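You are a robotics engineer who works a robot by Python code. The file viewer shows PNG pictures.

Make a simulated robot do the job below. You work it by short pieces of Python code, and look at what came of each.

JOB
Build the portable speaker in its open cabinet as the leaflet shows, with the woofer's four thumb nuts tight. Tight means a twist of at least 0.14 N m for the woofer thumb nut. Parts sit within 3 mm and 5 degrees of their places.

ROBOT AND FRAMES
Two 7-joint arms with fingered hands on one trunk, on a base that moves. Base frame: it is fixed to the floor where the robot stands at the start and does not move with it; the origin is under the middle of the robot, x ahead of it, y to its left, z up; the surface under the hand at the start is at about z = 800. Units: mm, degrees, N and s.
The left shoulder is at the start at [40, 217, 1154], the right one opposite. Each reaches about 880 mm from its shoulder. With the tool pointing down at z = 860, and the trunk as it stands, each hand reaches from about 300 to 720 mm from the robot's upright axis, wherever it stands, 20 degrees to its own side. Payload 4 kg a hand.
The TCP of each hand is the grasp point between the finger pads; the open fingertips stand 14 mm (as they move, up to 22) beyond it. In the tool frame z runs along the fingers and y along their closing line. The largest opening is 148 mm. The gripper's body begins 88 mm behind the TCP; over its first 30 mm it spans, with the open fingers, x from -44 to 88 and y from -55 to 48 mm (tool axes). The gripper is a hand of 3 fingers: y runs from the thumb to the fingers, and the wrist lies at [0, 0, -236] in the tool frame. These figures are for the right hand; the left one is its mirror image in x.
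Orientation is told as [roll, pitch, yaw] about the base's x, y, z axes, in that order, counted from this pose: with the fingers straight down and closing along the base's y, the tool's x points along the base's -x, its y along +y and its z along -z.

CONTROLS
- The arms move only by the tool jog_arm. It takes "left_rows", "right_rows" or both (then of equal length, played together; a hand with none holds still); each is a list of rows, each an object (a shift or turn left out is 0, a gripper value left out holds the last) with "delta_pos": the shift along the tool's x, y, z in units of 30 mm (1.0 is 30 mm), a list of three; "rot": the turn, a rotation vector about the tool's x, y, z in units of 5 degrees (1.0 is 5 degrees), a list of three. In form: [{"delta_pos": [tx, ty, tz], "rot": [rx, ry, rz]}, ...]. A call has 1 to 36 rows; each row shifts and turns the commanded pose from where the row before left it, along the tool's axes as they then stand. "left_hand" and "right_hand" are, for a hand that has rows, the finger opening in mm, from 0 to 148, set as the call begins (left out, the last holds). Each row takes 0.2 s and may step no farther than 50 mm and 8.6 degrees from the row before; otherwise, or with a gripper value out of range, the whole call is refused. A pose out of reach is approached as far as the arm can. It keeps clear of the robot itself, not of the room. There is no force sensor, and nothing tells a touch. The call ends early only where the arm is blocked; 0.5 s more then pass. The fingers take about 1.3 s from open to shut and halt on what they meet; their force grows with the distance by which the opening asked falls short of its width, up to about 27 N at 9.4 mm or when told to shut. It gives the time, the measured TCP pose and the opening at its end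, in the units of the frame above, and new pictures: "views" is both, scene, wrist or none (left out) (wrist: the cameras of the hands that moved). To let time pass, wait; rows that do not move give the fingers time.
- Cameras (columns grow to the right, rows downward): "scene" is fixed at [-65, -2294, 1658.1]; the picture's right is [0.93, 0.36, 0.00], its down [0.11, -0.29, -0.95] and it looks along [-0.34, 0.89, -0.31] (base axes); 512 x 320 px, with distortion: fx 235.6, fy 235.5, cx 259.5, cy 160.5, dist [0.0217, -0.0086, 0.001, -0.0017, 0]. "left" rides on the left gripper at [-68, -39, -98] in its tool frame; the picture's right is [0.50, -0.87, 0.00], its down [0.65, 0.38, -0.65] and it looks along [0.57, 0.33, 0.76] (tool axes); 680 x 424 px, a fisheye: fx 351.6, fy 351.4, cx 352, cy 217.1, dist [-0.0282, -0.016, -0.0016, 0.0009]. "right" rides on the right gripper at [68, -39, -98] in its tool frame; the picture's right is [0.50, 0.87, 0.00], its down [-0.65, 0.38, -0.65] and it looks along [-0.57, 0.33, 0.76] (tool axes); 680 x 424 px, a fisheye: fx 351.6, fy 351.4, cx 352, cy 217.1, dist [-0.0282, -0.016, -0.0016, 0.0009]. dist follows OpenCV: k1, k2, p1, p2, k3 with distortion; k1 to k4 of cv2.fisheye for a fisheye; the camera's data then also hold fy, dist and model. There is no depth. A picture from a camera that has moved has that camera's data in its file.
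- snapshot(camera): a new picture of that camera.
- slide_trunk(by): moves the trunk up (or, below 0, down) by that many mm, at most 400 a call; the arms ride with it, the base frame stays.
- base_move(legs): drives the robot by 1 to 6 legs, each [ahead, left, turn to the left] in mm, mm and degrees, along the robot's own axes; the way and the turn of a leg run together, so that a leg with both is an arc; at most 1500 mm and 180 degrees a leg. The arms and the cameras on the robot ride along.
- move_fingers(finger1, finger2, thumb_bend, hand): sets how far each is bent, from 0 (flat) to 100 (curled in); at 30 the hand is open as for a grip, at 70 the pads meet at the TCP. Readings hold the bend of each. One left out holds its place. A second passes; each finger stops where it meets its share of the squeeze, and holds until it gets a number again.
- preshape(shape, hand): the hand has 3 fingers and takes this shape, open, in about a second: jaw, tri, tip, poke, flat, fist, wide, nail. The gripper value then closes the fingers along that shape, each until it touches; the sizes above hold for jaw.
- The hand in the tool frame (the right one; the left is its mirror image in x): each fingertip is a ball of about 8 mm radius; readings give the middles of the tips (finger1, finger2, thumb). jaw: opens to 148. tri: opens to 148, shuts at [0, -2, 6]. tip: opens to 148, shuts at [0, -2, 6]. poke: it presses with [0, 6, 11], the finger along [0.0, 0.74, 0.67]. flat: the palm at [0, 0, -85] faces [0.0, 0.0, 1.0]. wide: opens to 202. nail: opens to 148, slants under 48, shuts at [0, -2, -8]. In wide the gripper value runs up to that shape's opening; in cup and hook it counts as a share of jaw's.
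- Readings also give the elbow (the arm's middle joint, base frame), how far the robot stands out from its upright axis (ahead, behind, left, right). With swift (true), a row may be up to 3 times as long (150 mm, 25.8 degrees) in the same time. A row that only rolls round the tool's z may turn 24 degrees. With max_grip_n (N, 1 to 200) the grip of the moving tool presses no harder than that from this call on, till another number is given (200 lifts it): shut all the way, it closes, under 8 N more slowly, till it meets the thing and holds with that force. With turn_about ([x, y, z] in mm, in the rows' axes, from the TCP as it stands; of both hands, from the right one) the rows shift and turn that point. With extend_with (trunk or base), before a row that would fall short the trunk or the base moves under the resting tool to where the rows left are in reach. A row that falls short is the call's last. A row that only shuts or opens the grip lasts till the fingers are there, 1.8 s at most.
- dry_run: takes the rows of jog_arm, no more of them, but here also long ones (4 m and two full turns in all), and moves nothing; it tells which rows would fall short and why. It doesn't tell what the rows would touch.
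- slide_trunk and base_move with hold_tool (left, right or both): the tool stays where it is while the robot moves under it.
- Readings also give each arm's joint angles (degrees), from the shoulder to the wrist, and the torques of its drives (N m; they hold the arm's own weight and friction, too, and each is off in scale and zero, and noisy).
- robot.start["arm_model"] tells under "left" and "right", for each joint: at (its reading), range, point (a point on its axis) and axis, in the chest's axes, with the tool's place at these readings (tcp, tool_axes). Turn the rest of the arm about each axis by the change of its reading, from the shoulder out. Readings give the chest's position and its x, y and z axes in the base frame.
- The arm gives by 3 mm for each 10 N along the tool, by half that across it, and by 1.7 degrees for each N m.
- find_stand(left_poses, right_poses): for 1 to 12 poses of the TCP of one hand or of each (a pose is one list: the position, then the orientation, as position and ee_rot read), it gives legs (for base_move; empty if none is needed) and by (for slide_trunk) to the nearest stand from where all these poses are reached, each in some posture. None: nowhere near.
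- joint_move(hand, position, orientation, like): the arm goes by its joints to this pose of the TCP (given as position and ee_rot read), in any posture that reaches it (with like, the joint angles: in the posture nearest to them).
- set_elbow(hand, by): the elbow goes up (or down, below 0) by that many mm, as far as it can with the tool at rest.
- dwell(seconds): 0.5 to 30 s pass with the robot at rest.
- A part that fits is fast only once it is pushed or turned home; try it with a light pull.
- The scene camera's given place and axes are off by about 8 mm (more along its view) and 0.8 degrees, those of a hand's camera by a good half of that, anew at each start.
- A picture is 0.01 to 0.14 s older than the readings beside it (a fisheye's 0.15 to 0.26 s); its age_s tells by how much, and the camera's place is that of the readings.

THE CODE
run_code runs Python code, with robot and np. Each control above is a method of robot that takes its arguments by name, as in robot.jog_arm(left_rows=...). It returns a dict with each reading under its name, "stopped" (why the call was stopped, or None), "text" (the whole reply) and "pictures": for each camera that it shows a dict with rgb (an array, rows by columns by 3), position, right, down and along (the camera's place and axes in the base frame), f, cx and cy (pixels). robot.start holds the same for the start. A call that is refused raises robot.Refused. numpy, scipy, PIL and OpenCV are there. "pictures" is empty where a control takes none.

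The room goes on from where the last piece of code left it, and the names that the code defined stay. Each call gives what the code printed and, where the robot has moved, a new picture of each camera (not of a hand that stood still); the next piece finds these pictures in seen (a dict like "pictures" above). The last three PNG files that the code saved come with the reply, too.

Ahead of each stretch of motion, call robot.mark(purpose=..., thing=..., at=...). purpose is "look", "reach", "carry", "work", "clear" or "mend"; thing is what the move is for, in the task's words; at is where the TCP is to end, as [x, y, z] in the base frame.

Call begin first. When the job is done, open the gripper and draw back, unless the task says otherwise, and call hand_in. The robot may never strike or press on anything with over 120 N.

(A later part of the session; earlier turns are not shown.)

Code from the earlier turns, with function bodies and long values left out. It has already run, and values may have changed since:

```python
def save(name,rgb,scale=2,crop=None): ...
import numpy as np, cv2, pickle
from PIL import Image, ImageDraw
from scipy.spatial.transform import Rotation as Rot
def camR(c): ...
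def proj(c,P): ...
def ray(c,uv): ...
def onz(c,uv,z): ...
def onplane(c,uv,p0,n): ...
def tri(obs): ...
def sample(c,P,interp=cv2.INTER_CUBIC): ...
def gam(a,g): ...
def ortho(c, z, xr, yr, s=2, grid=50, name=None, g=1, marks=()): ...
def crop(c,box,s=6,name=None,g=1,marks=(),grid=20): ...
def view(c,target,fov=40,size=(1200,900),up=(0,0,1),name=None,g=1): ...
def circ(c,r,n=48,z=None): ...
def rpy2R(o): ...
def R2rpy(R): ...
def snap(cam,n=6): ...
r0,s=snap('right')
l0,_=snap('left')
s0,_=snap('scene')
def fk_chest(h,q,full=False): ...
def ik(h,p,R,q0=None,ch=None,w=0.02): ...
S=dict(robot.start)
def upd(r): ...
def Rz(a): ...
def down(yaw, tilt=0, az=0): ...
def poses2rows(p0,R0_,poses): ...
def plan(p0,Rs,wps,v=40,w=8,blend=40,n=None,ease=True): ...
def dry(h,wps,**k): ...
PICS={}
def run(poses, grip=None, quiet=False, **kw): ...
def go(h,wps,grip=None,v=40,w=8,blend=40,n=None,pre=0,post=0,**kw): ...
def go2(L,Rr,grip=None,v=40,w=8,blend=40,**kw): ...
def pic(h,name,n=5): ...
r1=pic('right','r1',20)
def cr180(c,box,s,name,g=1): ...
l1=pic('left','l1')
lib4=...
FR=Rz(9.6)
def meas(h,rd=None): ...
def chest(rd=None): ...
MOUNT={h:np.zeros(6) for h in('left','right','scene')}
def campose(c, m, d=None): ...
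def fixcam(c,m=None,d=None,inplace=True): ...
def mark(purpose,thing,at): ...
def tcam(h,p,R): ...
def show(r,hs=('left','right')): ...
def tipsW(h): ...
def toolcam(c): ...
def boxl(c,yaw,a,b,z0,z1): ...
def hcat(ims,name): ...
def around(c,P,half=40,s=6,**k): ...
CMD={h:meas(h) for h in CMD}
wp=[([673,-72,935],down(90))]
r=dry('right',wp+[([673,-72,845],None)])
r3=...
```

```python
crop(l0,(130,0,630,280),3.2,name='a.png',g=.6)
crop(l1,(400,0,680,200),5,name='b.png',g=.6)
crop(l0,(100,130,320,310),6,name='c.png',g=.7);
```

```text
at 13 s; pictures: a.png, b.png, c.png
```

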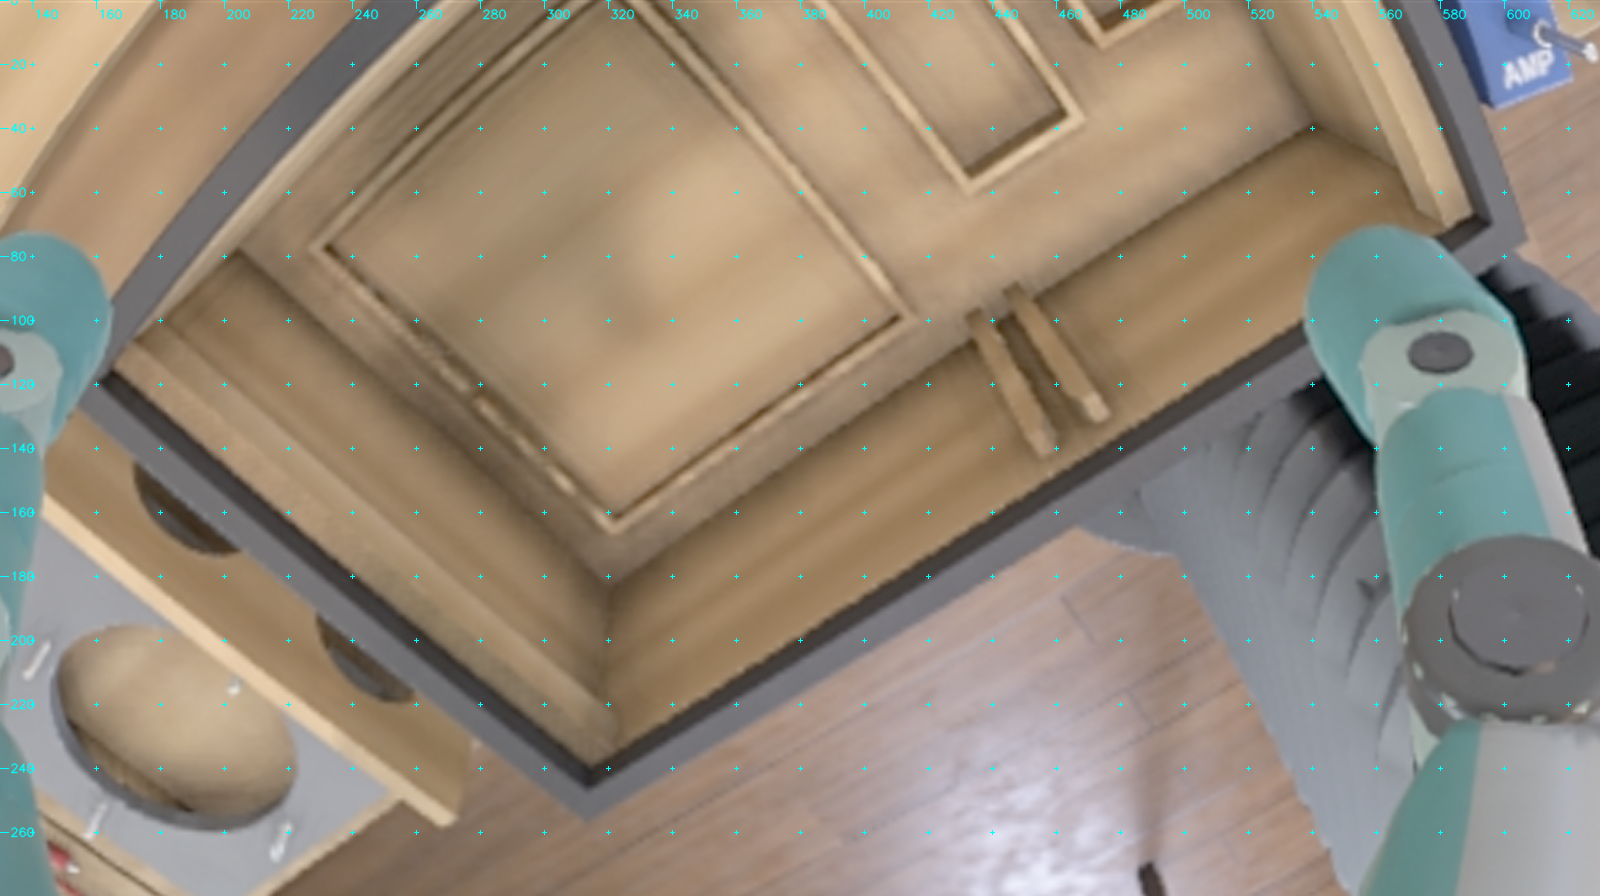

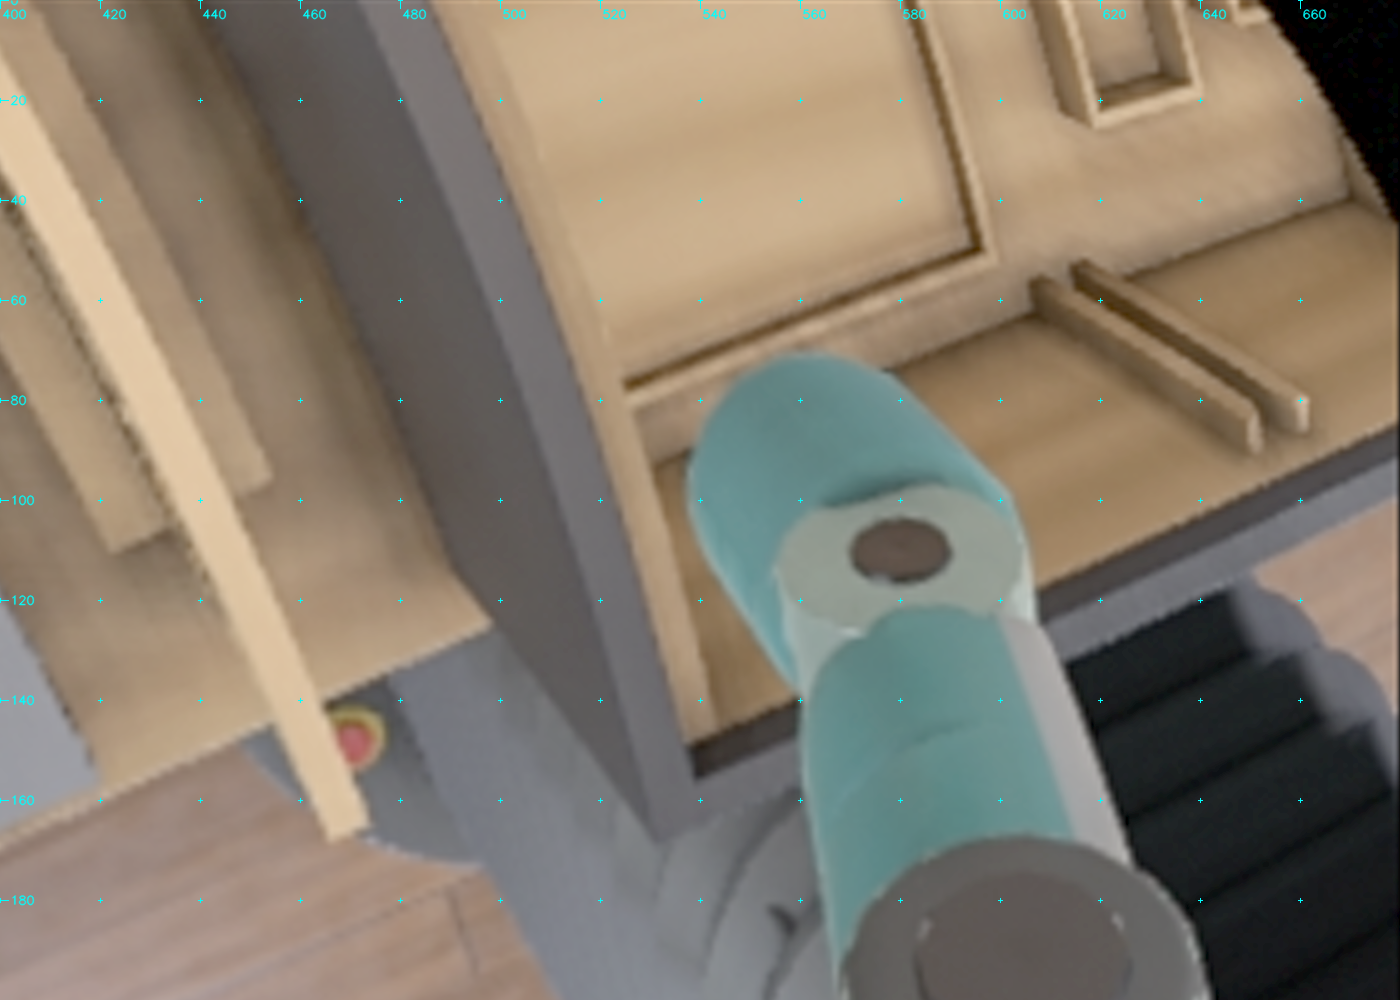

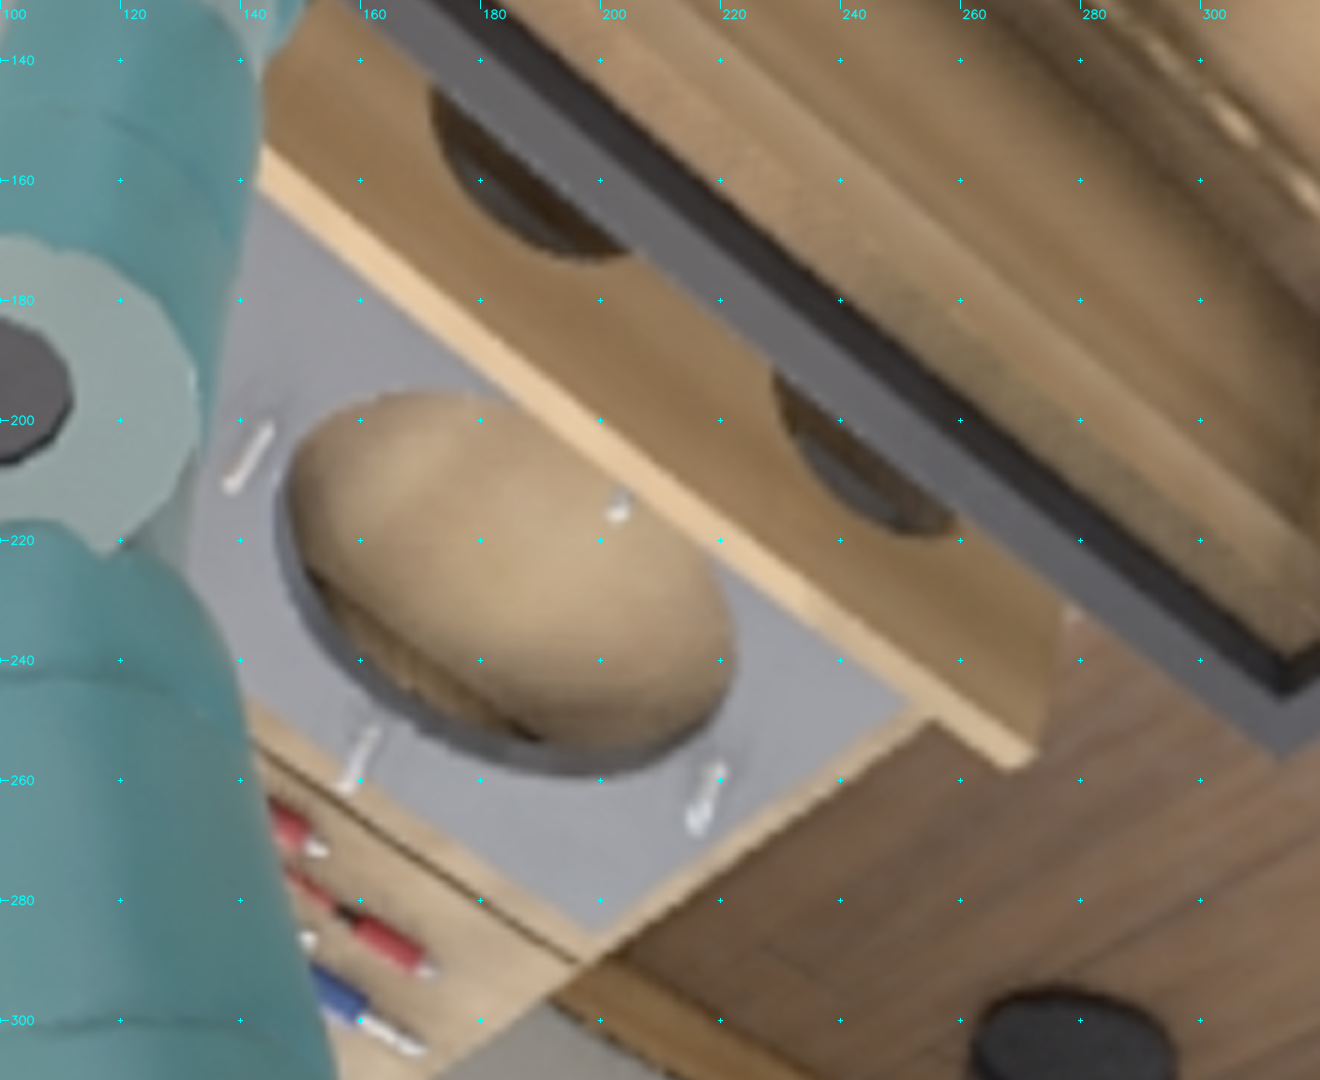

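```python
lib5=r'''
from scipy.ndimage import map_coordinates, gaussian_filter
PAR={}; PRI={}; OBS={}
def par(**k):
    for n,v in k.items():
        if isinstance(v,tuple): PAR[n]=float(v[0]); PRI[n]=(float(v[0]),v[1])
        else: PAR[n]=float(v); PRI[n]=(float(v),30.)
def free(name,X):
    par(**{name+'.x':X[0],name+'.y':X[1],name+'.z':X[2]})
    return lambda P:np.array([[P[name+'.x'],P[name+'.y'],P[name+'.z']]])
def obs(key,pn,f,uv,sig=.5): OBS[(key,pn)]=(pn,f,np.atleast_2d(np.array(uv,float)),None,sig)
def pt(name,**d):
    X=tri([(PICS[k],v) for k,v in d.items()])[0]; f=free(name,X)
    for k,v in d.items(): obs(name,k,f,v)
def fr(P,n,pts):
    pts=np.atleast_2d(np.array(pts,float)); a=np.radians(P[n+'a']); c,s=np.cos(a),np.sin(a)
    return np.stack([P[n+'x']+c*pts[:,0]-s*pts[:,1],P[n+'y']+s*pts[:,0]+c*pts[:,1],pts[:,2]],1)
class Spy(dict):
    def __init__(s,d): dict.__init__(s,d); s.used=set()
    def __getitem__(s,k): s.used.add(k); return dict.__getitem__(s,k)
def solve(keys=None,mount=True,noise=True,fixed=(),only=None,verbose=True,sd=(.6,.12),show=None):
    ks=[k for k in OBS if keys is None or keys(k)]; O=[OBS[k] for k in ks]
    dep=[]
    for o in O:
        sp=Spy(PAR); o[1](sp); dep.append(sp.used)
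    names=sorted(set().union(*dep)-set(fixed))
    if only is not None: names=[n for n in names if only(n)]
    pns=sorted({o[0] for o in O}); hs=sorted({PICS[p]['hand'] for p in pns}) if mount else []
    pn2=[p for p in pns if 'tcp' in PICS[p] and (noise is True or (noise and p in noise))]
    x0=np.r_[[PAR[n] for n in names],np.ravel([MOUNT[h] for h in hs]),np.ravel([PICS[p].get('d',np.zeros(6)) for p in pn2])]
    N=len(names); ih={h:N+6*i for i,h in enumerate(hs)}; ip={p:N+6*len(hs)+6*i for i,p in enumerate(pn2)}
    mu=np.r_[[PRI[n][0] for n in names],np.zeros(6*len(hs)+6*len(pn2))]
    sg=np.r_[[PRI[n][1] for n in names],[3,3,3,.4,.4,.4]*len(hs),np.ravel([[PICS[p].get('sd',sd)[0]]*3+[PICS[p].get('sd',sd)[1]]*3 for p in pn2])]
    def unpack(x):
        P=dict(PAR); P.update(zip(names,x[:N])); return P
    def cam(x,p):
        c=PICS[p]; h=c['hand']
        return fixcam(c,x[ih[h]:ih[h]+6] if h in ih else MOUNT[h],x[ip[p]:ip[p]+6] if p in ip else c.get('d',np.zeros(6)),inplace=False)
    def r1(o,P,c):
        e=proj(c,o[1](P))-o[2]
        return e.ravel() if o[3] is None else (e*o[3]).sum(1)
    cols=[]
    for o,d in zip(O,dep):
        cc=[i for i,n in enumerate(names) if n in d]; h=PICS[o[0]]['hand']
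        if h in ih: cc+=list(range(ih[h],ih[h]+6))
        if o[0] in ip: cc+=list(range(ip[o[0]],ip[o[0]]+6))
        cols.append(cc)
    x=x0.copy()
    for it in range(12):
        P=unpack(x); C={p:cam(x,p) for p in pns}; H=np.diag(1/sg**2); g=(x-mu)/sg**2; cache={}; RES=[]
        for o,cc in zip(O,cols):
            r=r1(o,P,C[o[0]]); RES.append(r); J=np.zeros((len(r),len(cc)))
            for j,i in enumerate(cc):
                if i<N:
                    P2=dict(P); P2[names[i]]+=1e-3; J[:,j]=(r1(o,P2,C[o[0]])-r)/1e-3
                else:
                    if (o[0],i) not in cache:
                        x2=x.copy(); x2[i]+=1e-3; cache[(o[0],i)]=cam(x2,o[0])
                    J[:,j]=(r1(o,P,cache[(o[0],i)])-r)/1e-3
            w=1/o[4]**2/(1+(r/(1.0 if it>1 else 3))**2)
            H[np.ix_(cc,cc)]+=J.T@(J*w[:,None]); g[cc]+=J.T@(w*r)
        dx=-np.linalg.solve(H,g); x+=dx
        if it>2 and np.abs(dx).max()<.01: break
    cov=np.sqrt(np.diag(np.linalg.inv(H))); PAR.update(unpack(x))
    for h in hs: MOUNT[h]=x[ih[h]:ih[h]+6]
    for p in pn2: PICS[p]['d']=x[ip[p]:ip[p]+6]
    for c in PICS.values(): fixcam(c)
    if verbose:
        print(' '.join('%s=%.1f(%.1f)'%(n,x[i],cov[i]) for i,n in enumerate(names) if ('.' not in n if show is None else show(n))))
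        for h in hs: print(h,MOUNT[h].round(2),cov[ih[h]:ih[h]+6].round(2))
        for p in pn2[-8:]: print(p,PICS[p]['d'].round(2),end='; ')
        print('\nrms',np.sqrt(np.mean(np.concatenate(RES)**2)).round(2),'bad:',[(k,round(float(np.median(np.abs(r))),1)) for k,r in zip(ks,RES) if np.median(np.abs(r))>.8])
def line(fa,n=12,a=.08,b=.92):
    s=np.linspace(a,b,n)[:,None]
    def f(P):
        A=fa(P); return A[0]*(1-s)+A[1]*s
    return f
def ring(fc,n=36,a0=0,a1=360):
    t=np.radians(np.linspace(a0,a1,n,endpoint=(a1-a0)!=360))
    def f(P):
        x,y,z,r=fc(P); return np.stack([x+r*np.cos(t),y+r*np.sin(t),np.full(len(t),z)],1)
    return f
def fingermask(c):
    if 'mask' not in c:
        a=gaussian_filter(c['rgb'].astype(float),(1,1,0)); m=(a[...,1]>1.18*a[...,0]+3)&(a[...,2]>1.15*a[...,0]+3)&(a[...,1]>.88*a[...,2])
        m|=a.max(2)<4
        c['mask']=cv2.dilate(m.astype(np.uint8),np.ones((7,7),np.uint8))>0
    return c['mask']
def edges(key,pn,f,win=2.5,thr=1.5,sig=None,keep=None,pol=0,ch=None):
    c=PICS[pn]; uv=proj(c,f(PAR)); t=np.gradient(uv,axis=0); t/=np.linalg.norm(t,axis=1)[:,None]+1e-9; n=np.stack([-t[:,1],t[:,0]],1)
    if 'sm' not in c: c['sm']=[gaussian_filter(255*(c['rgb'][...,k]/255.)**1.0,.5) for k in range(3)]
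    s=np.arange(-win-.5,win+.51,.1); idx=[]; U=[]; M=fingermask(c); Hh,Ww=M.shape
    for i in range(len(uv)):
        if not(3<uv[i,0]<Ww-4 and 3<uv[i,1]<Hh-4) or M[int(uv[i,1]),int(uv[i,0])] or (keep is not None and not keep(uv[i])): continue
        q=uv[i]+s[:,None,None]*n[i]+np.linspace(-2,2,5)[None,:,None]*t[i]
        pr=np.stack([map_coordinates(a,[q[...,1],q[...,0]],order=1).mean(1) for a in c['sm']],1)
        if ch is not None: pr=(pr@np.array(ch,float))[:,None]
        d=pr[10:]-pr[:-10]; gm=np.linalg.norm(d,axis=1)/np.sqrt(d.shape[1])
        if pol: gm=gm*(np.sign(d.sum(1))==pol)
        j=gm.argmax()
        if j==0 or j==len(gm)-1 or gm[j]<thr: continue
        lo=j;hi=j
        while lo>0 and gm[lo-1]>.7*gm[j]: lo-=1
        while hi<len(gm)-1 and gm[hi+1]>.7*gm[j]: hi+=1
        wv=gm[lo:hi+1]-.7*gm[j]; off=(s[5:-5][lo:hi+1]*wv).sum()/wv.sum()
        idx.append(i); U.append(uv[i]+off*n[i])
    if len(idx)<2:
        OBS.pop((key,pn),None); return 0
    idx=np.array(idx); OBS[(key,pn)]=(pn,lambda P:f(P)[idx],np.array(U),n[idx],sig or .35*np.sqrt(max(1,len(idx)/3)))
    return len(idx)
def drawobs(pn,box,s=4,name=None,g=.6,keys=None,marks=()):
    c=PICS[pn]; im=crop(c,box,s,g=g,marks=marks)
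    for k,o in OBS.items():
        if o[0]!=pn or (keys and not keys(k)): continue
        for u,m in zip(o[2],proj(c,o[1](PAR))):
            cv2.circle(im,tuple(np.round((u-box[:2])*s*16).astype(int).tolist()),28,(255,0,255),-1,cv2.LINE_AA,4)
            cv2.circle(im,tuple(np.round((m-box[:2])*s*16).astype(int).tolist()),16,(0,255,0),-1,cv2.LINE_AA,4)
    if name: Image.fromarray(im).save(name)
    return im
'''
open('lib5.py','w').write(lib5); exec(lib5)
par(cx=528,cy=201,ca=0,cW=119,cL=193,cz=930,tz=(800,2),wall=12)
C=lambda sx,sy,z,ins=0:(lambda P:fr(P,'c',[sx*(P['cW']-ins*P['wall']),sy*(P['cL']-ins*P['wall']),P[z]]))
obs('cNRt','r0',C(-1,-1,'cz'),[460,150.3]); obs('cNRb','r0',C(-1,-1,'tz'),[433.8,100.3]); obs('cFRt','r0',C(1,-1,'cz'),[368.5,293.7]); obs('cFRb','r0',C(1,-1,'tz'),[365.7,227.5],1)
obs('cFRt','r3',C(1,-1,'cz'),[315,322]); obs('cFRb','r3',C(1,-1,'tz'),[326.5,181.5],1)
obs('cFRt','r1',C(1,-1,'cz'),[587.7,54.5]); obs('cFRi','r1',C(1,-1,'cz',1),[607.3,46.7]); obs('cFRi','r0',C(1,-1,'cz',1),[379.5,291],1)
obs('cNRt','l0',C(-1,-1,'cz'),[607,74.8]); obs('cNRi','l0',C(-1,-1,'cz',1),[596,69.5]); obs('cNLt','l0',C(-1,1,'cz'),[313.7,256.5]); obs('cNLi','l0',C(-1,1,'cz',1),[314,246]); obs('cFLi','l0',C(1,1,'cz',1),[160,118.3],1)
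obs('cNLt','l1',C(-1,1,'cz'),[531.7,168.8]); obs('cNLi','l1',C(-1,1,'cz',1),[539,155.7]); obs('cNLb','l1',C(-1,1,'tz'),[491.5,115],1)
par(bx=686,by=-72,ba=0,bW=21.5,bL=48.5,bz=848)
B=lambda sx,sy,z:(lambda P:fr(P,'b',[sx*P['bW'],sy*P['bL'],P[z]]))
for k,f,d in(('bFR',B(1,-1,'bz'),dict(r0=[276.3,254.3],r1=[381,25.5],r3=[340,6.3])),('bFL',B(1,1,'bz'),dict(r0=[333.3,268.7],r1=[490.5,35.7],r3=[263.8,147.3])),('bNR',B(-1,-1,'bz'),dict(r0=[280.7,235],r3=[409.8,45.5])),('bNL',B(-1,1,'bz'),dict(r3=[325,175])),('bNRb',B(-1,-1,'tz'),dict(r0=[285.5,215.3]))):
    for pn,uv in d.items(): obs(k,pn,f,uv)
par(ax=455,ay=-45,aa=-7,aW=28,aL=22,az=889,ash=932)
A=lambda sx,sy,z:(lambda P:fr(P,'a',[sx*P['aW'],sy*P['aL'],P[z]]))
for k,f,d in(('aNL',A(-1,1,'az'),dict(r0=[418,138],l0=[597.5,33.8])),('aNR',A(-1,-1,'az'),dict(r0=[382.5,121.5],l0=[621.5,25])),('aFR',A(1,-1,'az'),dict(r0=[357.3,161])),('aFL',A(1,1,'az'),dict(r0=[391.5,177.5])),('aNLb',A(-1,1,'tz'),dict(r0=[406,105.5])),('aNRb',A(-1,-1,'tz'),dict(r0=[377,90.7])),('aS',A(0,0,'ash'),dict(r0=[391.5,172],l0=[627,16]))):
    for pn,uv in d.items(): obs(k,pn,f,uv)
pt('blue',r0=[330.2,264.7],r1=[485,26.3],r3=[286.3,147]); pt('red',r1=[490,9.8],r3=[313.5,158.8])
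pt('knob',r0=[297.2,195.3],r3=[463.5,85.5]); pt('nut1',r0=[338.2,71],r3=[660.3,126])
pt('lf1',r1=[439.3,64.8],r3=[223.7,64.3]); pt('lf2',r1=[406.2,38.8],r3=[273,19.3],r0=[289.3,259.5]); pt('lf3',r1=[458.5,56.2],r3=[225.2,90.7],r0=[316.2,274.5])
pt('lf4',r1=[563.2,42.3],r3=[214.2,210.5])
pt('brace1',l0=[268.5,258.5],l1=[466.5,168.5]); pt('brace2',l0=[272.7,255.5],l1=[473.8,165.3])
pt('bpNL',l0=[433.3,60.7],l1=[619,25.5],r0=[503.5,184]);pt('bpNR',l0=[469.5,37],l1=[640,19],r0=[475.5,170.5])
pt('padNR',l0=[417.3,98.8],l1=[600,52.5])
solve(show=lambda n:True)
```

```text
aL=21.5(0.2) aW=27.7(0.3) aa=-7.0(0.4) ash=934.7(1.6) ax=456.0(0.7) ay=-43.9(0.7) az=892.3(1.6) bL=48.1(0.3) bW=21.1(0.2) ba=-0.2(0.2) blue.x=695.5(0.8) blue.y=-33.4(0.8) blue.z=853.1(1.7) bpNL.x=476.2(1.1) bpNL.y=158.8(1.1) bpNL.z=826.4(1.8) bpNR.x=474.9(1.0) bpNR.y=106.7(1.0) bpNR.z=823.0(1.8) brace1.x=429.1(1.7) brace1.y=453.0(1.6) brace1.z=912.6(1.9) brace2.x=429.2(1.7) brace2.y=444.4(1.6) brace2.z=912.6(1.9) bx=686.2(0.7) by=-72.2(0.6) bz=848.9(1.7) cL=189.2(0.6) cW=119.7(0.4) ca=-0.0(0.2) cx=529.7(0.9) cy=199.2(0.9) cz=932.5(1.5) knob.x=610.2(0.8) knob.y=-113.3(0.7) knob.z=813.8(1.8) lf1.x=749.9(0.9) lf1.y=-63.3(0.9) lf1.z=847.4(2.1) lf2.x=737.4(0.9) lf2.y=-93.7(0.7) lf2.z=825.8(2.0) lf3.x=744.7(0.9) lf3.y=-43.6(0.9) lf3.z=837.8(1.9) lf4.x=725.3(1.1) lf4.y=86.6(2.0) lf4.z=803.4(2.4) nut1.x=438.8(0.9) nut1.y=-212.5(1.2) nut1.z=827.8(1.8) padNR.x=443.8(1.4) padNR.y=201.6(1.2) padNR.z=817.4(2.4) red.x=677.5(0.7) red.y=-33.5(0.8) red.z=852.8(1.8) tz=801.9(1.6) wall=11.9(0.3)
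left [0.75 0.72 4.75 0.01 0.02 0.21] [1.83 1.74 1.37 0.2  0.21 0.16]
right [ 0.27  0.42  0.01 -0.24 -0.19  0.33] [0.8  1.41 1.13 0.16 0.15 0.14]
l0 [-0.23 -0.22  0.13 -0.06  0.05  0.06]; l1 [ 0.05  0.3  -0.25  0.06 -0.03 -0.08]; r0 [ 0.38 -0.08  0.18 -0.   -0.05 -0.05]; r1 [-0.27  0.19  0.24  0.01 -0.01  0.01]; r3 [ 0.06 -0.17 -0.5  -0.03 -0.01  0.01]; 
rms 7.3 bad: [(('cFRb', 'r0'), 0.9), (('nut1', 'r0'), 42.5)]
at 13 s; pictures: none, as the robot has not moved
```

```python
for k in [k for k in OBS if k[0]=='nut1']: del OBS[k]
for uv in([256.5,48.7],[298.7,58.3]): print(tri([(r0,uv),(r3,[660.3,126])]))
print(tri([(r0,[335.3,244.5]),(r3,[422,163.5])]),tri([(r0,[360,204.5]),(r3,[492.5,260.5])]))
p2=tri([(r0,[335.3,244.5]),(r3,[422,163.5])])[0]; p1=tri([(r0,[360,204.5]),(r3,[492.5,260.5])])[0]
par(p1x=p1[0],p1y=p1[1],p2x=p2[0],p2y=p2[1],pz=p2[2],pr=26.5,pri=19.5)
for it in range(3):
    for n in('p1','p2'):
        for pn in('r0','r3'):
            edges(n+'i',pn,ring(lambda P,n=n:(P[n+'x'],P[n+'y'],P['pz'],P['pri'])),win=3 if it==0 else 2)
            cc=PICS[pn]['position']; az=np.degrees(np.arctan2(PAR[n+'y']-cc[1],PAR[n+'x']-cc[0]))
            edges(n+'o',pn,ring(lambda P,n=n:(P[n+'x'],P[n+'y'],P['pz'],P['pr']),18,az-80,az+80),win=3 if it==0 else 2)
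    solve(verbose=it==2)
hcat([drawobs('r3',(360,100,540,300),5),drawobs('r0',(310,170,400,270),8)],'a.png')
for z in(800,810,812): print(onz(r3,[229,272],z))
print(onz(r3,[228,226.5],802))
tc=toolcam(r3); print(onplane(tc,[[203.5,139.5],[114.5,188]],[8,0,0],np.array([1,0,0.])).round(1))
tc=toolcam(r0); print(onplane(tc,[[132.5,110],[111,186]],[8,0,0],np.array([1,0,0.])).round(1))
```

```text
(array([ 415.96020767, -218.57219778,  810.57667083]), array([-0., -0., -0.,  0.]))
(array([ 417.53919633, -193.63087883,  804.22557349]), array([-21.9,  -4.7, -17. ,  13. ]))
(array([625.80465361, -65.58639301, 867.02455653]), array([-12.5,  -8.5,  -3.8,   5. ])) (array([544.22691472, -40.49125293, 882.60716829]), array([ 0.8,  0.6,  0.4, -0.4]))
aL=21.5(0.2) aW=27.7(0.3) aa=-7.0(0.4) ash=934.6(1.6) ax=456.0(0.7) ay=-43.9(0.7) az=892.3(1.6) bL=48.1(0.3) bW=21.1(0.2) ba=-0.2(0.2) bx=686.2(0.7) by=-72.1(0.6) bz=848.9(1.7) cL=189.2(0.6) cW=119.8(0.4) ca=-0.0(0.2) cx=529.6(0.9) cy=199.3(0.9) cz=932.5(1.5) p1x=546.5(0.7) p1y=-41.6(0.6) p2x=625.9(0.7) p2y=-68.0(0.6) pr=28.2(0.2) pri=20.9(0.1) pz=868.2(1.6) tz=801.9(1.6) wall=11.9(0.3)
left [0.74 0.85 4.8  0.   0.03 0.19] [1.83 1.73 1.37 0.2  0.21 0.16]
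right [ 0.11  0.19 -0.16 -0.3  -0.18  0.38] [0.77 1.38 1.12 0.15 0.14 0.13]
l0 [-0.22 -0.24  0.11 -0.06  0.04  0.07]; l1 [ 0.03  0.33 -0.23  0.06 -0.03 -0.08]; r0 [ 0.36 -0.07  0.06 -0.03 -0.02 -0.02]; r1 [-0.25  0.18  0.3   0.01  0.01 -0.01]; r3 [ 0.09 -0.19 -0.43  0.01  0.04 -0.01]; 
rms 0.54 bad: [(('cFRb', 'r0'), 0.9), (('p1o', 'r0'), 0.8), (('p2i', 'r0'), 0.9), (('p2o', 'r0'), 0.8)]
[689.0951276  169.23376229 800.        ]
[690.07899605 155.96369561 810.        ]
[690.27576974 153.30968227 812.        ]
[707.92122555 100.88604378 802.        ]
[[  8.  -54.3 -12.9]
 [  8.  -67.1 -44.7]]
[[  8.  -81.  -12.6]
 [  8.  -69.2 -43.8]]
at 13 s; pictures: a.png
```

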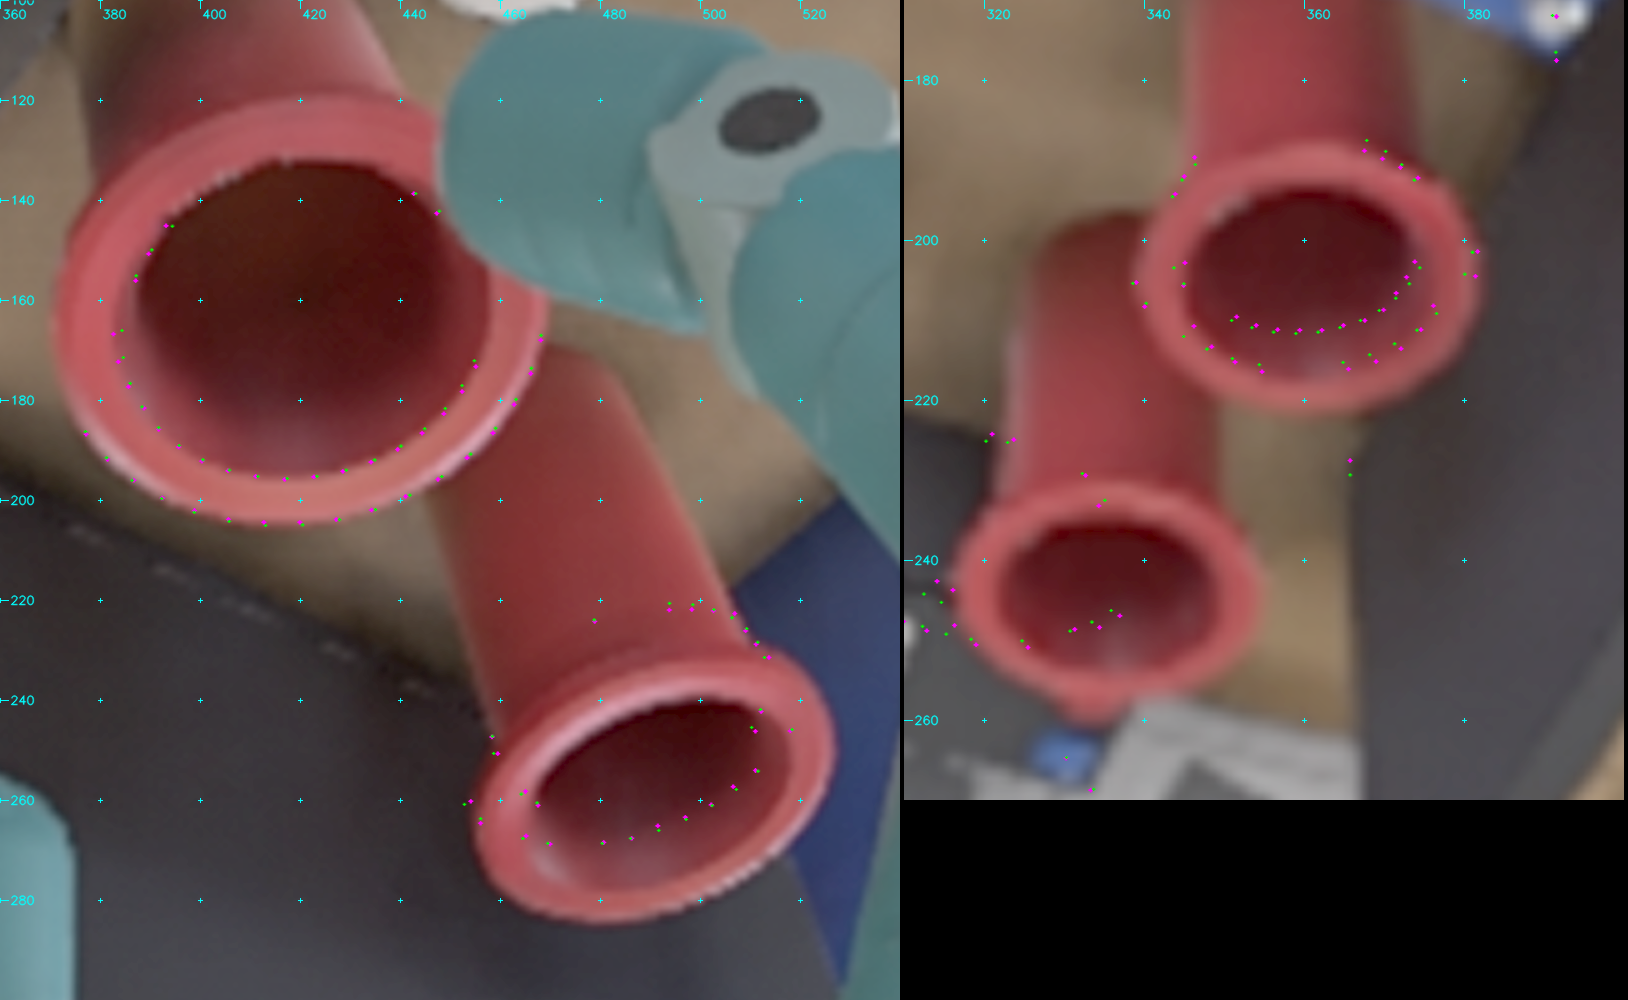

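```python
for k in [k for k in OBS if k[0][:2] in('p1','p2')]: del OBS[k]
pt('nut3',r0=[256.5,48.7],r3=[660.3,126])
solve()
for z in(875,882.6,890): print(z,onz(r0,[335.3,244.5],z),onz(r3,[422,163.5],z))
s1=pic('scene','s1',10)
hcat([crop(s0,(390,155,460,205),12,g=.7),crop(s1,(390,155,460,205),12,g=.7)],'a.png')
hcat([ortho(r0,802,(500,720),(-150,30),4,grid=20,g=.7),ortho(r3,802,(500,720),(-150,30),4,grid=20,g=.7)],'b.png')
hcat([ortho(r0,883,(500,720),(-150,30),4,grid=20,g=.7),ortho(r3,883,(500,720),(-150,30),4,grid=20,g=.7)],'c.png')
```

```text
aL=21.5(0.2) aW=27.7(0.3) aa=-7.0(0.4) ash=934.8(1.6) ax=456.0(0.7) ay=-43.9(0.7) az=892.4(1.6) bL=48.1(0.3) bW=21.1(0.2) ba=-0.2(0.2) bx=686.2(0.7) by=-72.2(0.6) bz=849.0(1.7) cL=189.2(0.6) cW=119.7(0.4) ca=-0.0(0.2) cx=529.7(0.9) cy=199.2(0.9) cz=932.6(1.5) tz=802.0(1.6) wall=11.9(0.3)
left [0.77 0.75 4.72 0.01 0.02 0.21] [1.83 1.73 1.36 0.2  0.21 0.16]
right [ 0.27  0.47 -0.02 -0.24 -0.19  0.33] [0.79 1.41 1.13 0.16 0.14 0.14]
l0 [-0.23 -0.22  0.13 -0.06  0.04  0.06]; l1 [ 0.05  0.3  -0.25  0.06 -0.03 -0.08]; r0 [ 0.39 -0.09  0.18 -0.   -0.05 -0.04]; r1 [-0.26  0.19  0.25  0.01 -0.01  0.01]; r3 [ 0.06 -0.18 -0.5  -0.04 -0.01  0.01]; 
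rms 0.3 bad: [(('cFRb', 'r0'), 0.9)]
875 [628.15746748 -46.19768853 875.        ] [629.97187173 -72.78025725 875.        ]
882.6 [620.70760439 -48.36612908 882.6       ] [633.89145253 -76.00841907 882.6       ]
890 [613.45379033 -50.47750541 890.        ] [637.70788647 -79.15162926 890.        ]
at 13 s; pictures: a.png, b.png, c.png
```

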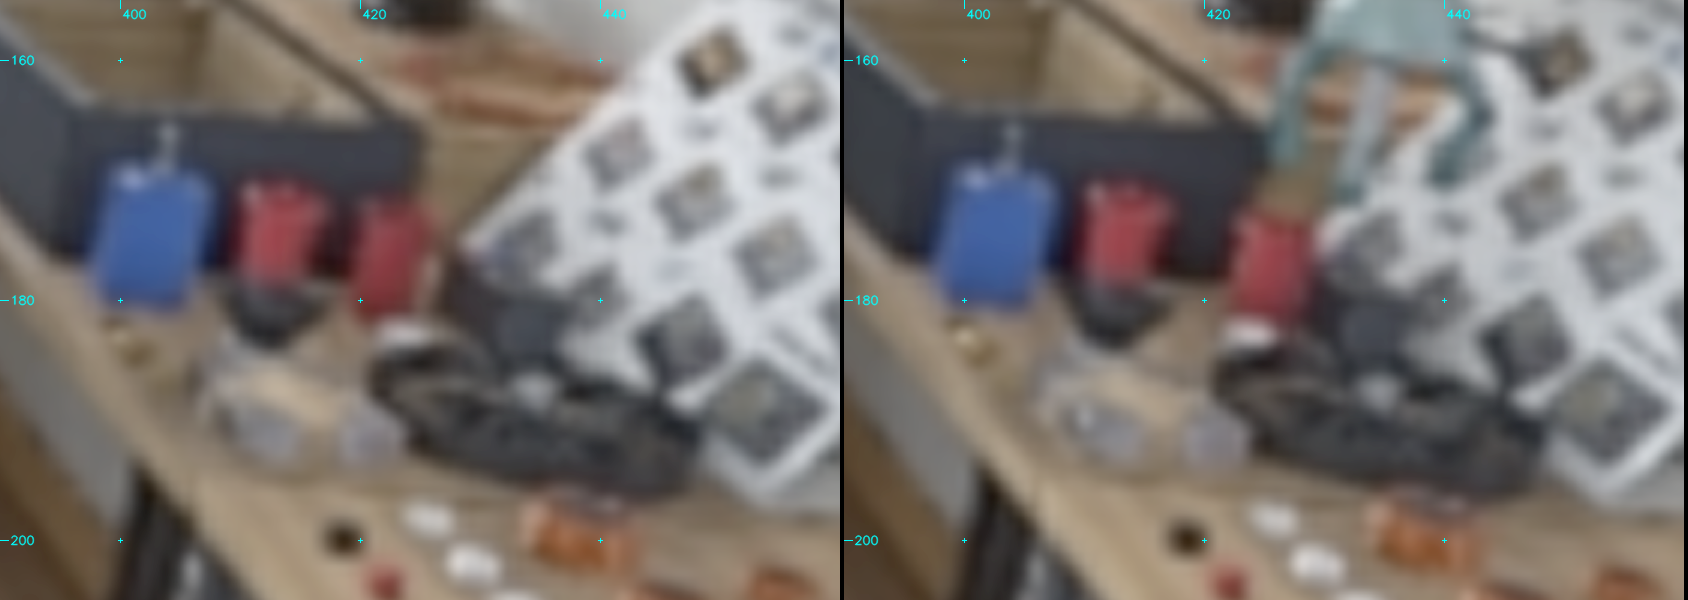

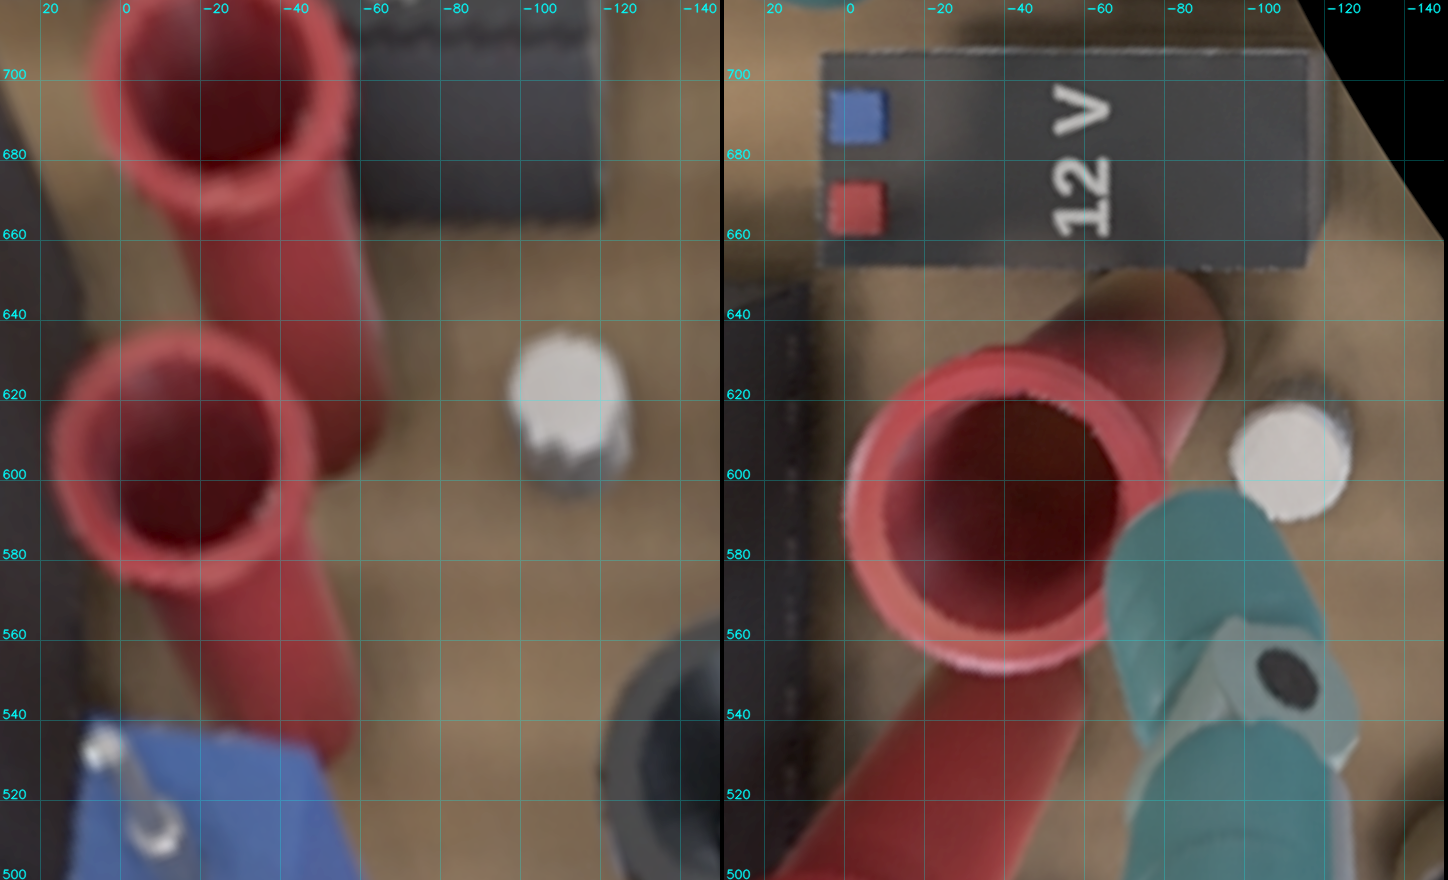

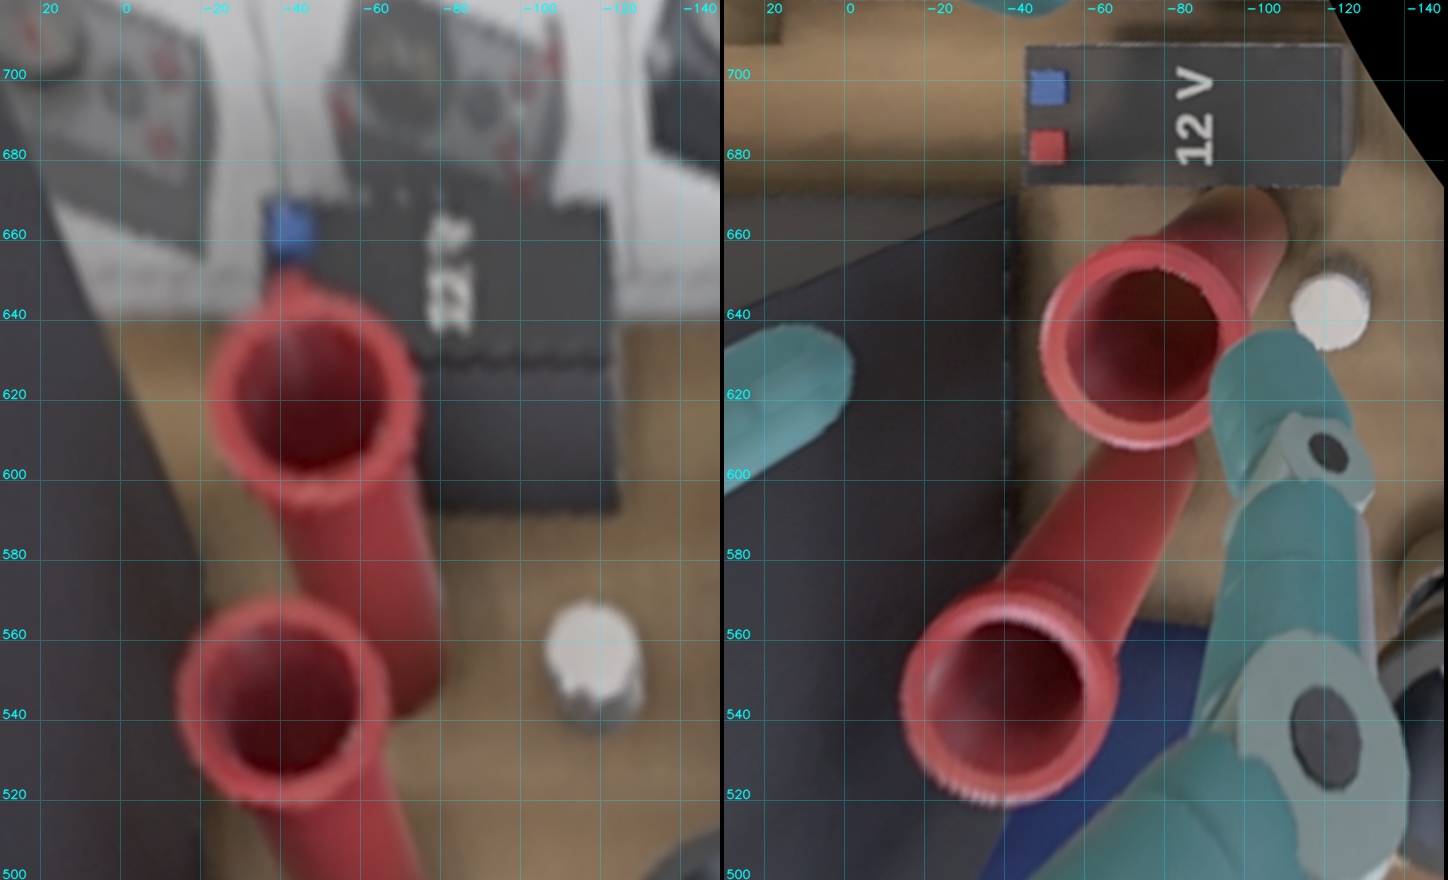

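```python
c=pic('right','tmp'); print(np.abs(c['rgb'].astype(int)-r3['rgb']).max())
mark('reach','battery',[676.5,-73.5,841])
go('right',[([676.5,-73.5,900],down(90)),([676.5,-73.5,841],None)],v=25,blend=15)
r4=pic('right','r4')
save('a.png',r4['rgb'],2)
print(onz(r4,[422,163.5],883))
ortho(r4,883,(560,720),(-150,30),4,grid=20,g=.7,name='b.png');
```

```text
5
right [676.3 -71.7 841.1] [-0.   0.3 89.9] err [-0.2  1.8  0.1] [-0.3  0.  -0.1] w 79.9 bend [49.0, 49.0, 48.0] tips [[40.8, 23.7, 5.5], [-40.9, 24.0, 6.0], [0.1, -49.1, 5.2]] 
  q [87.2, 35.4, -99.5, 71.1, -117.1, 94.0, 7.6] tq [15.34, -0.61, 6.5, 0.37, -0.09, -0.19, -0.05]
clock 15.1 chest [  83.8  198.7 1154.1]
[ 685.01347698 -116.63411017  883.        ]
at 15 s; pictures: scene, right, a.png, b.png
```

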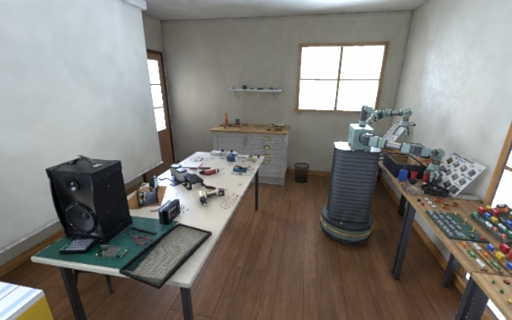

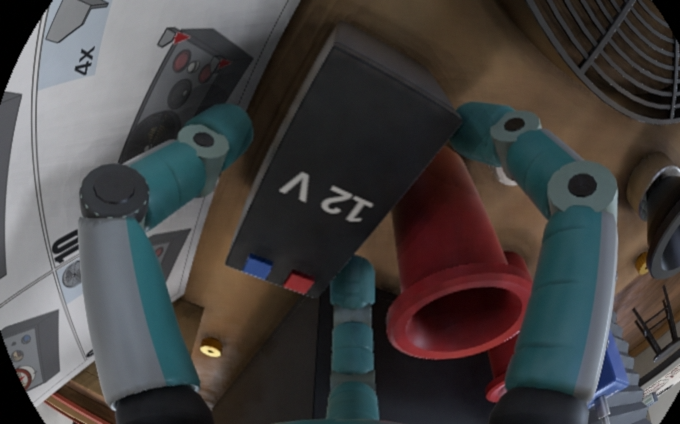

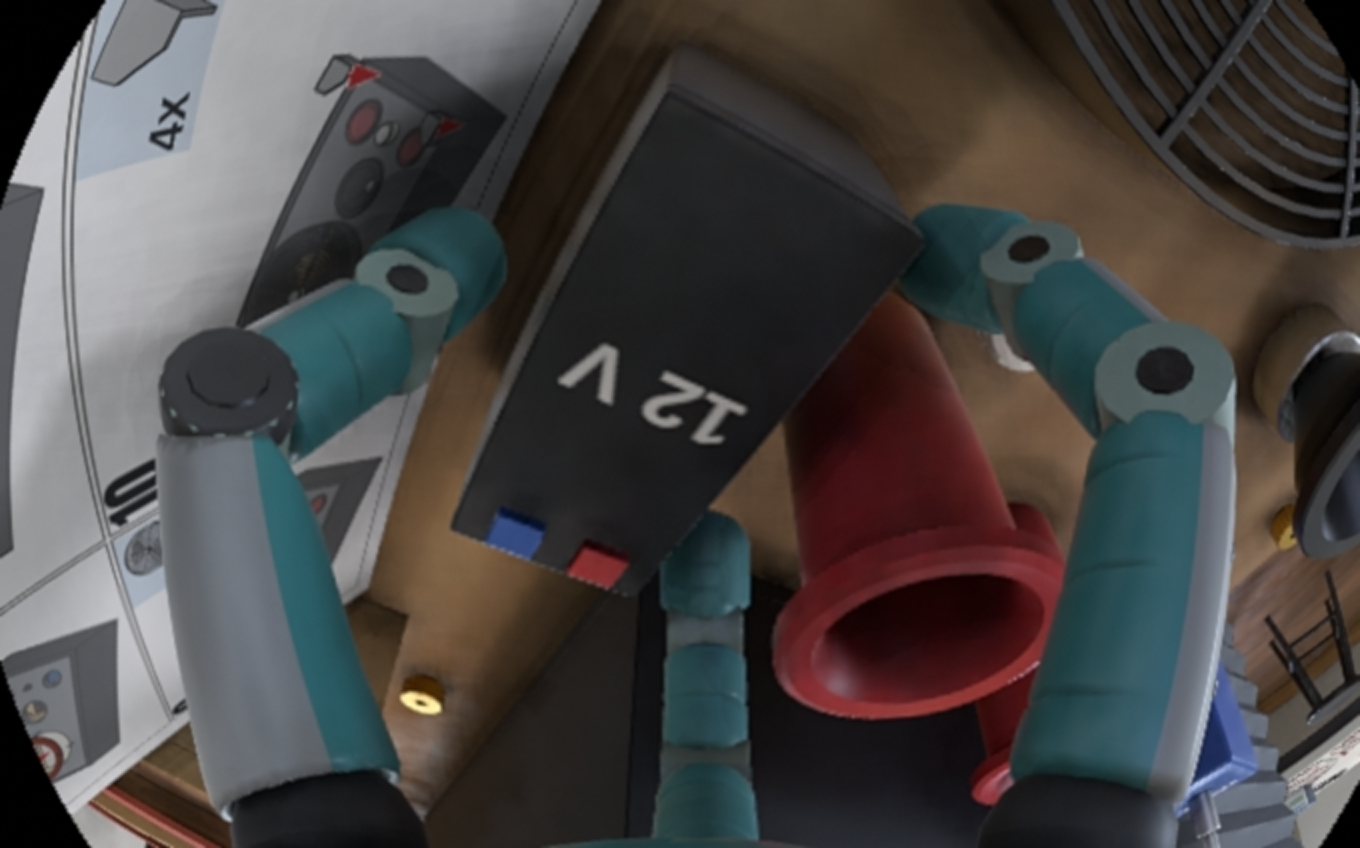

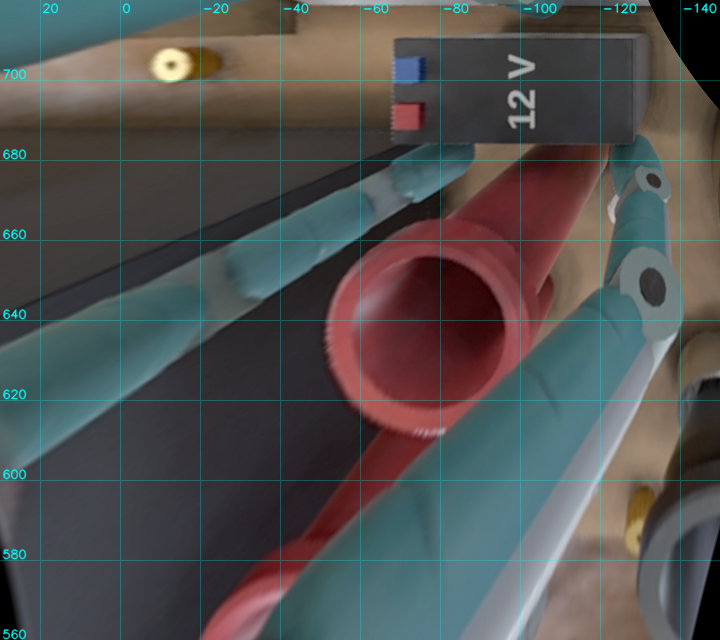

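```python
def grip(h,w,n=1,**kw): return run({h:[CMD[h]]*n},{h:w},**kw)
grip('right',48)
r5=pic('right','r5')
hcat([crop(r4,(200,0,540,370),2.5,g=.6),crop(r5,(200,0,540,370),2.5,g=.6)],'a.png')
```

```text
right [676.9 -72.6 841.9] [ 0.1  0.3 89.9] err [0.4 0.9 0.9] [-0.3  0.1 -0.1] w 50.8 bend [61.0, 61.0, 54.0] tips [[20.4, 16.1, 4.2], [-21.2, 15.6, 4.2], [-0.1, -37.7, 6.2]] 
  q [87.3, 35.2, -99.5, 70.7, -117.0, 94.1, 7.3] tq [17.23, -0.12, 6.29, -0.14, -0.24, -0.4, -0.14]
clock 17.2 chest [  83.6  198.7 1154.1]
at 17 s; pictures: scene, right, a.png
```

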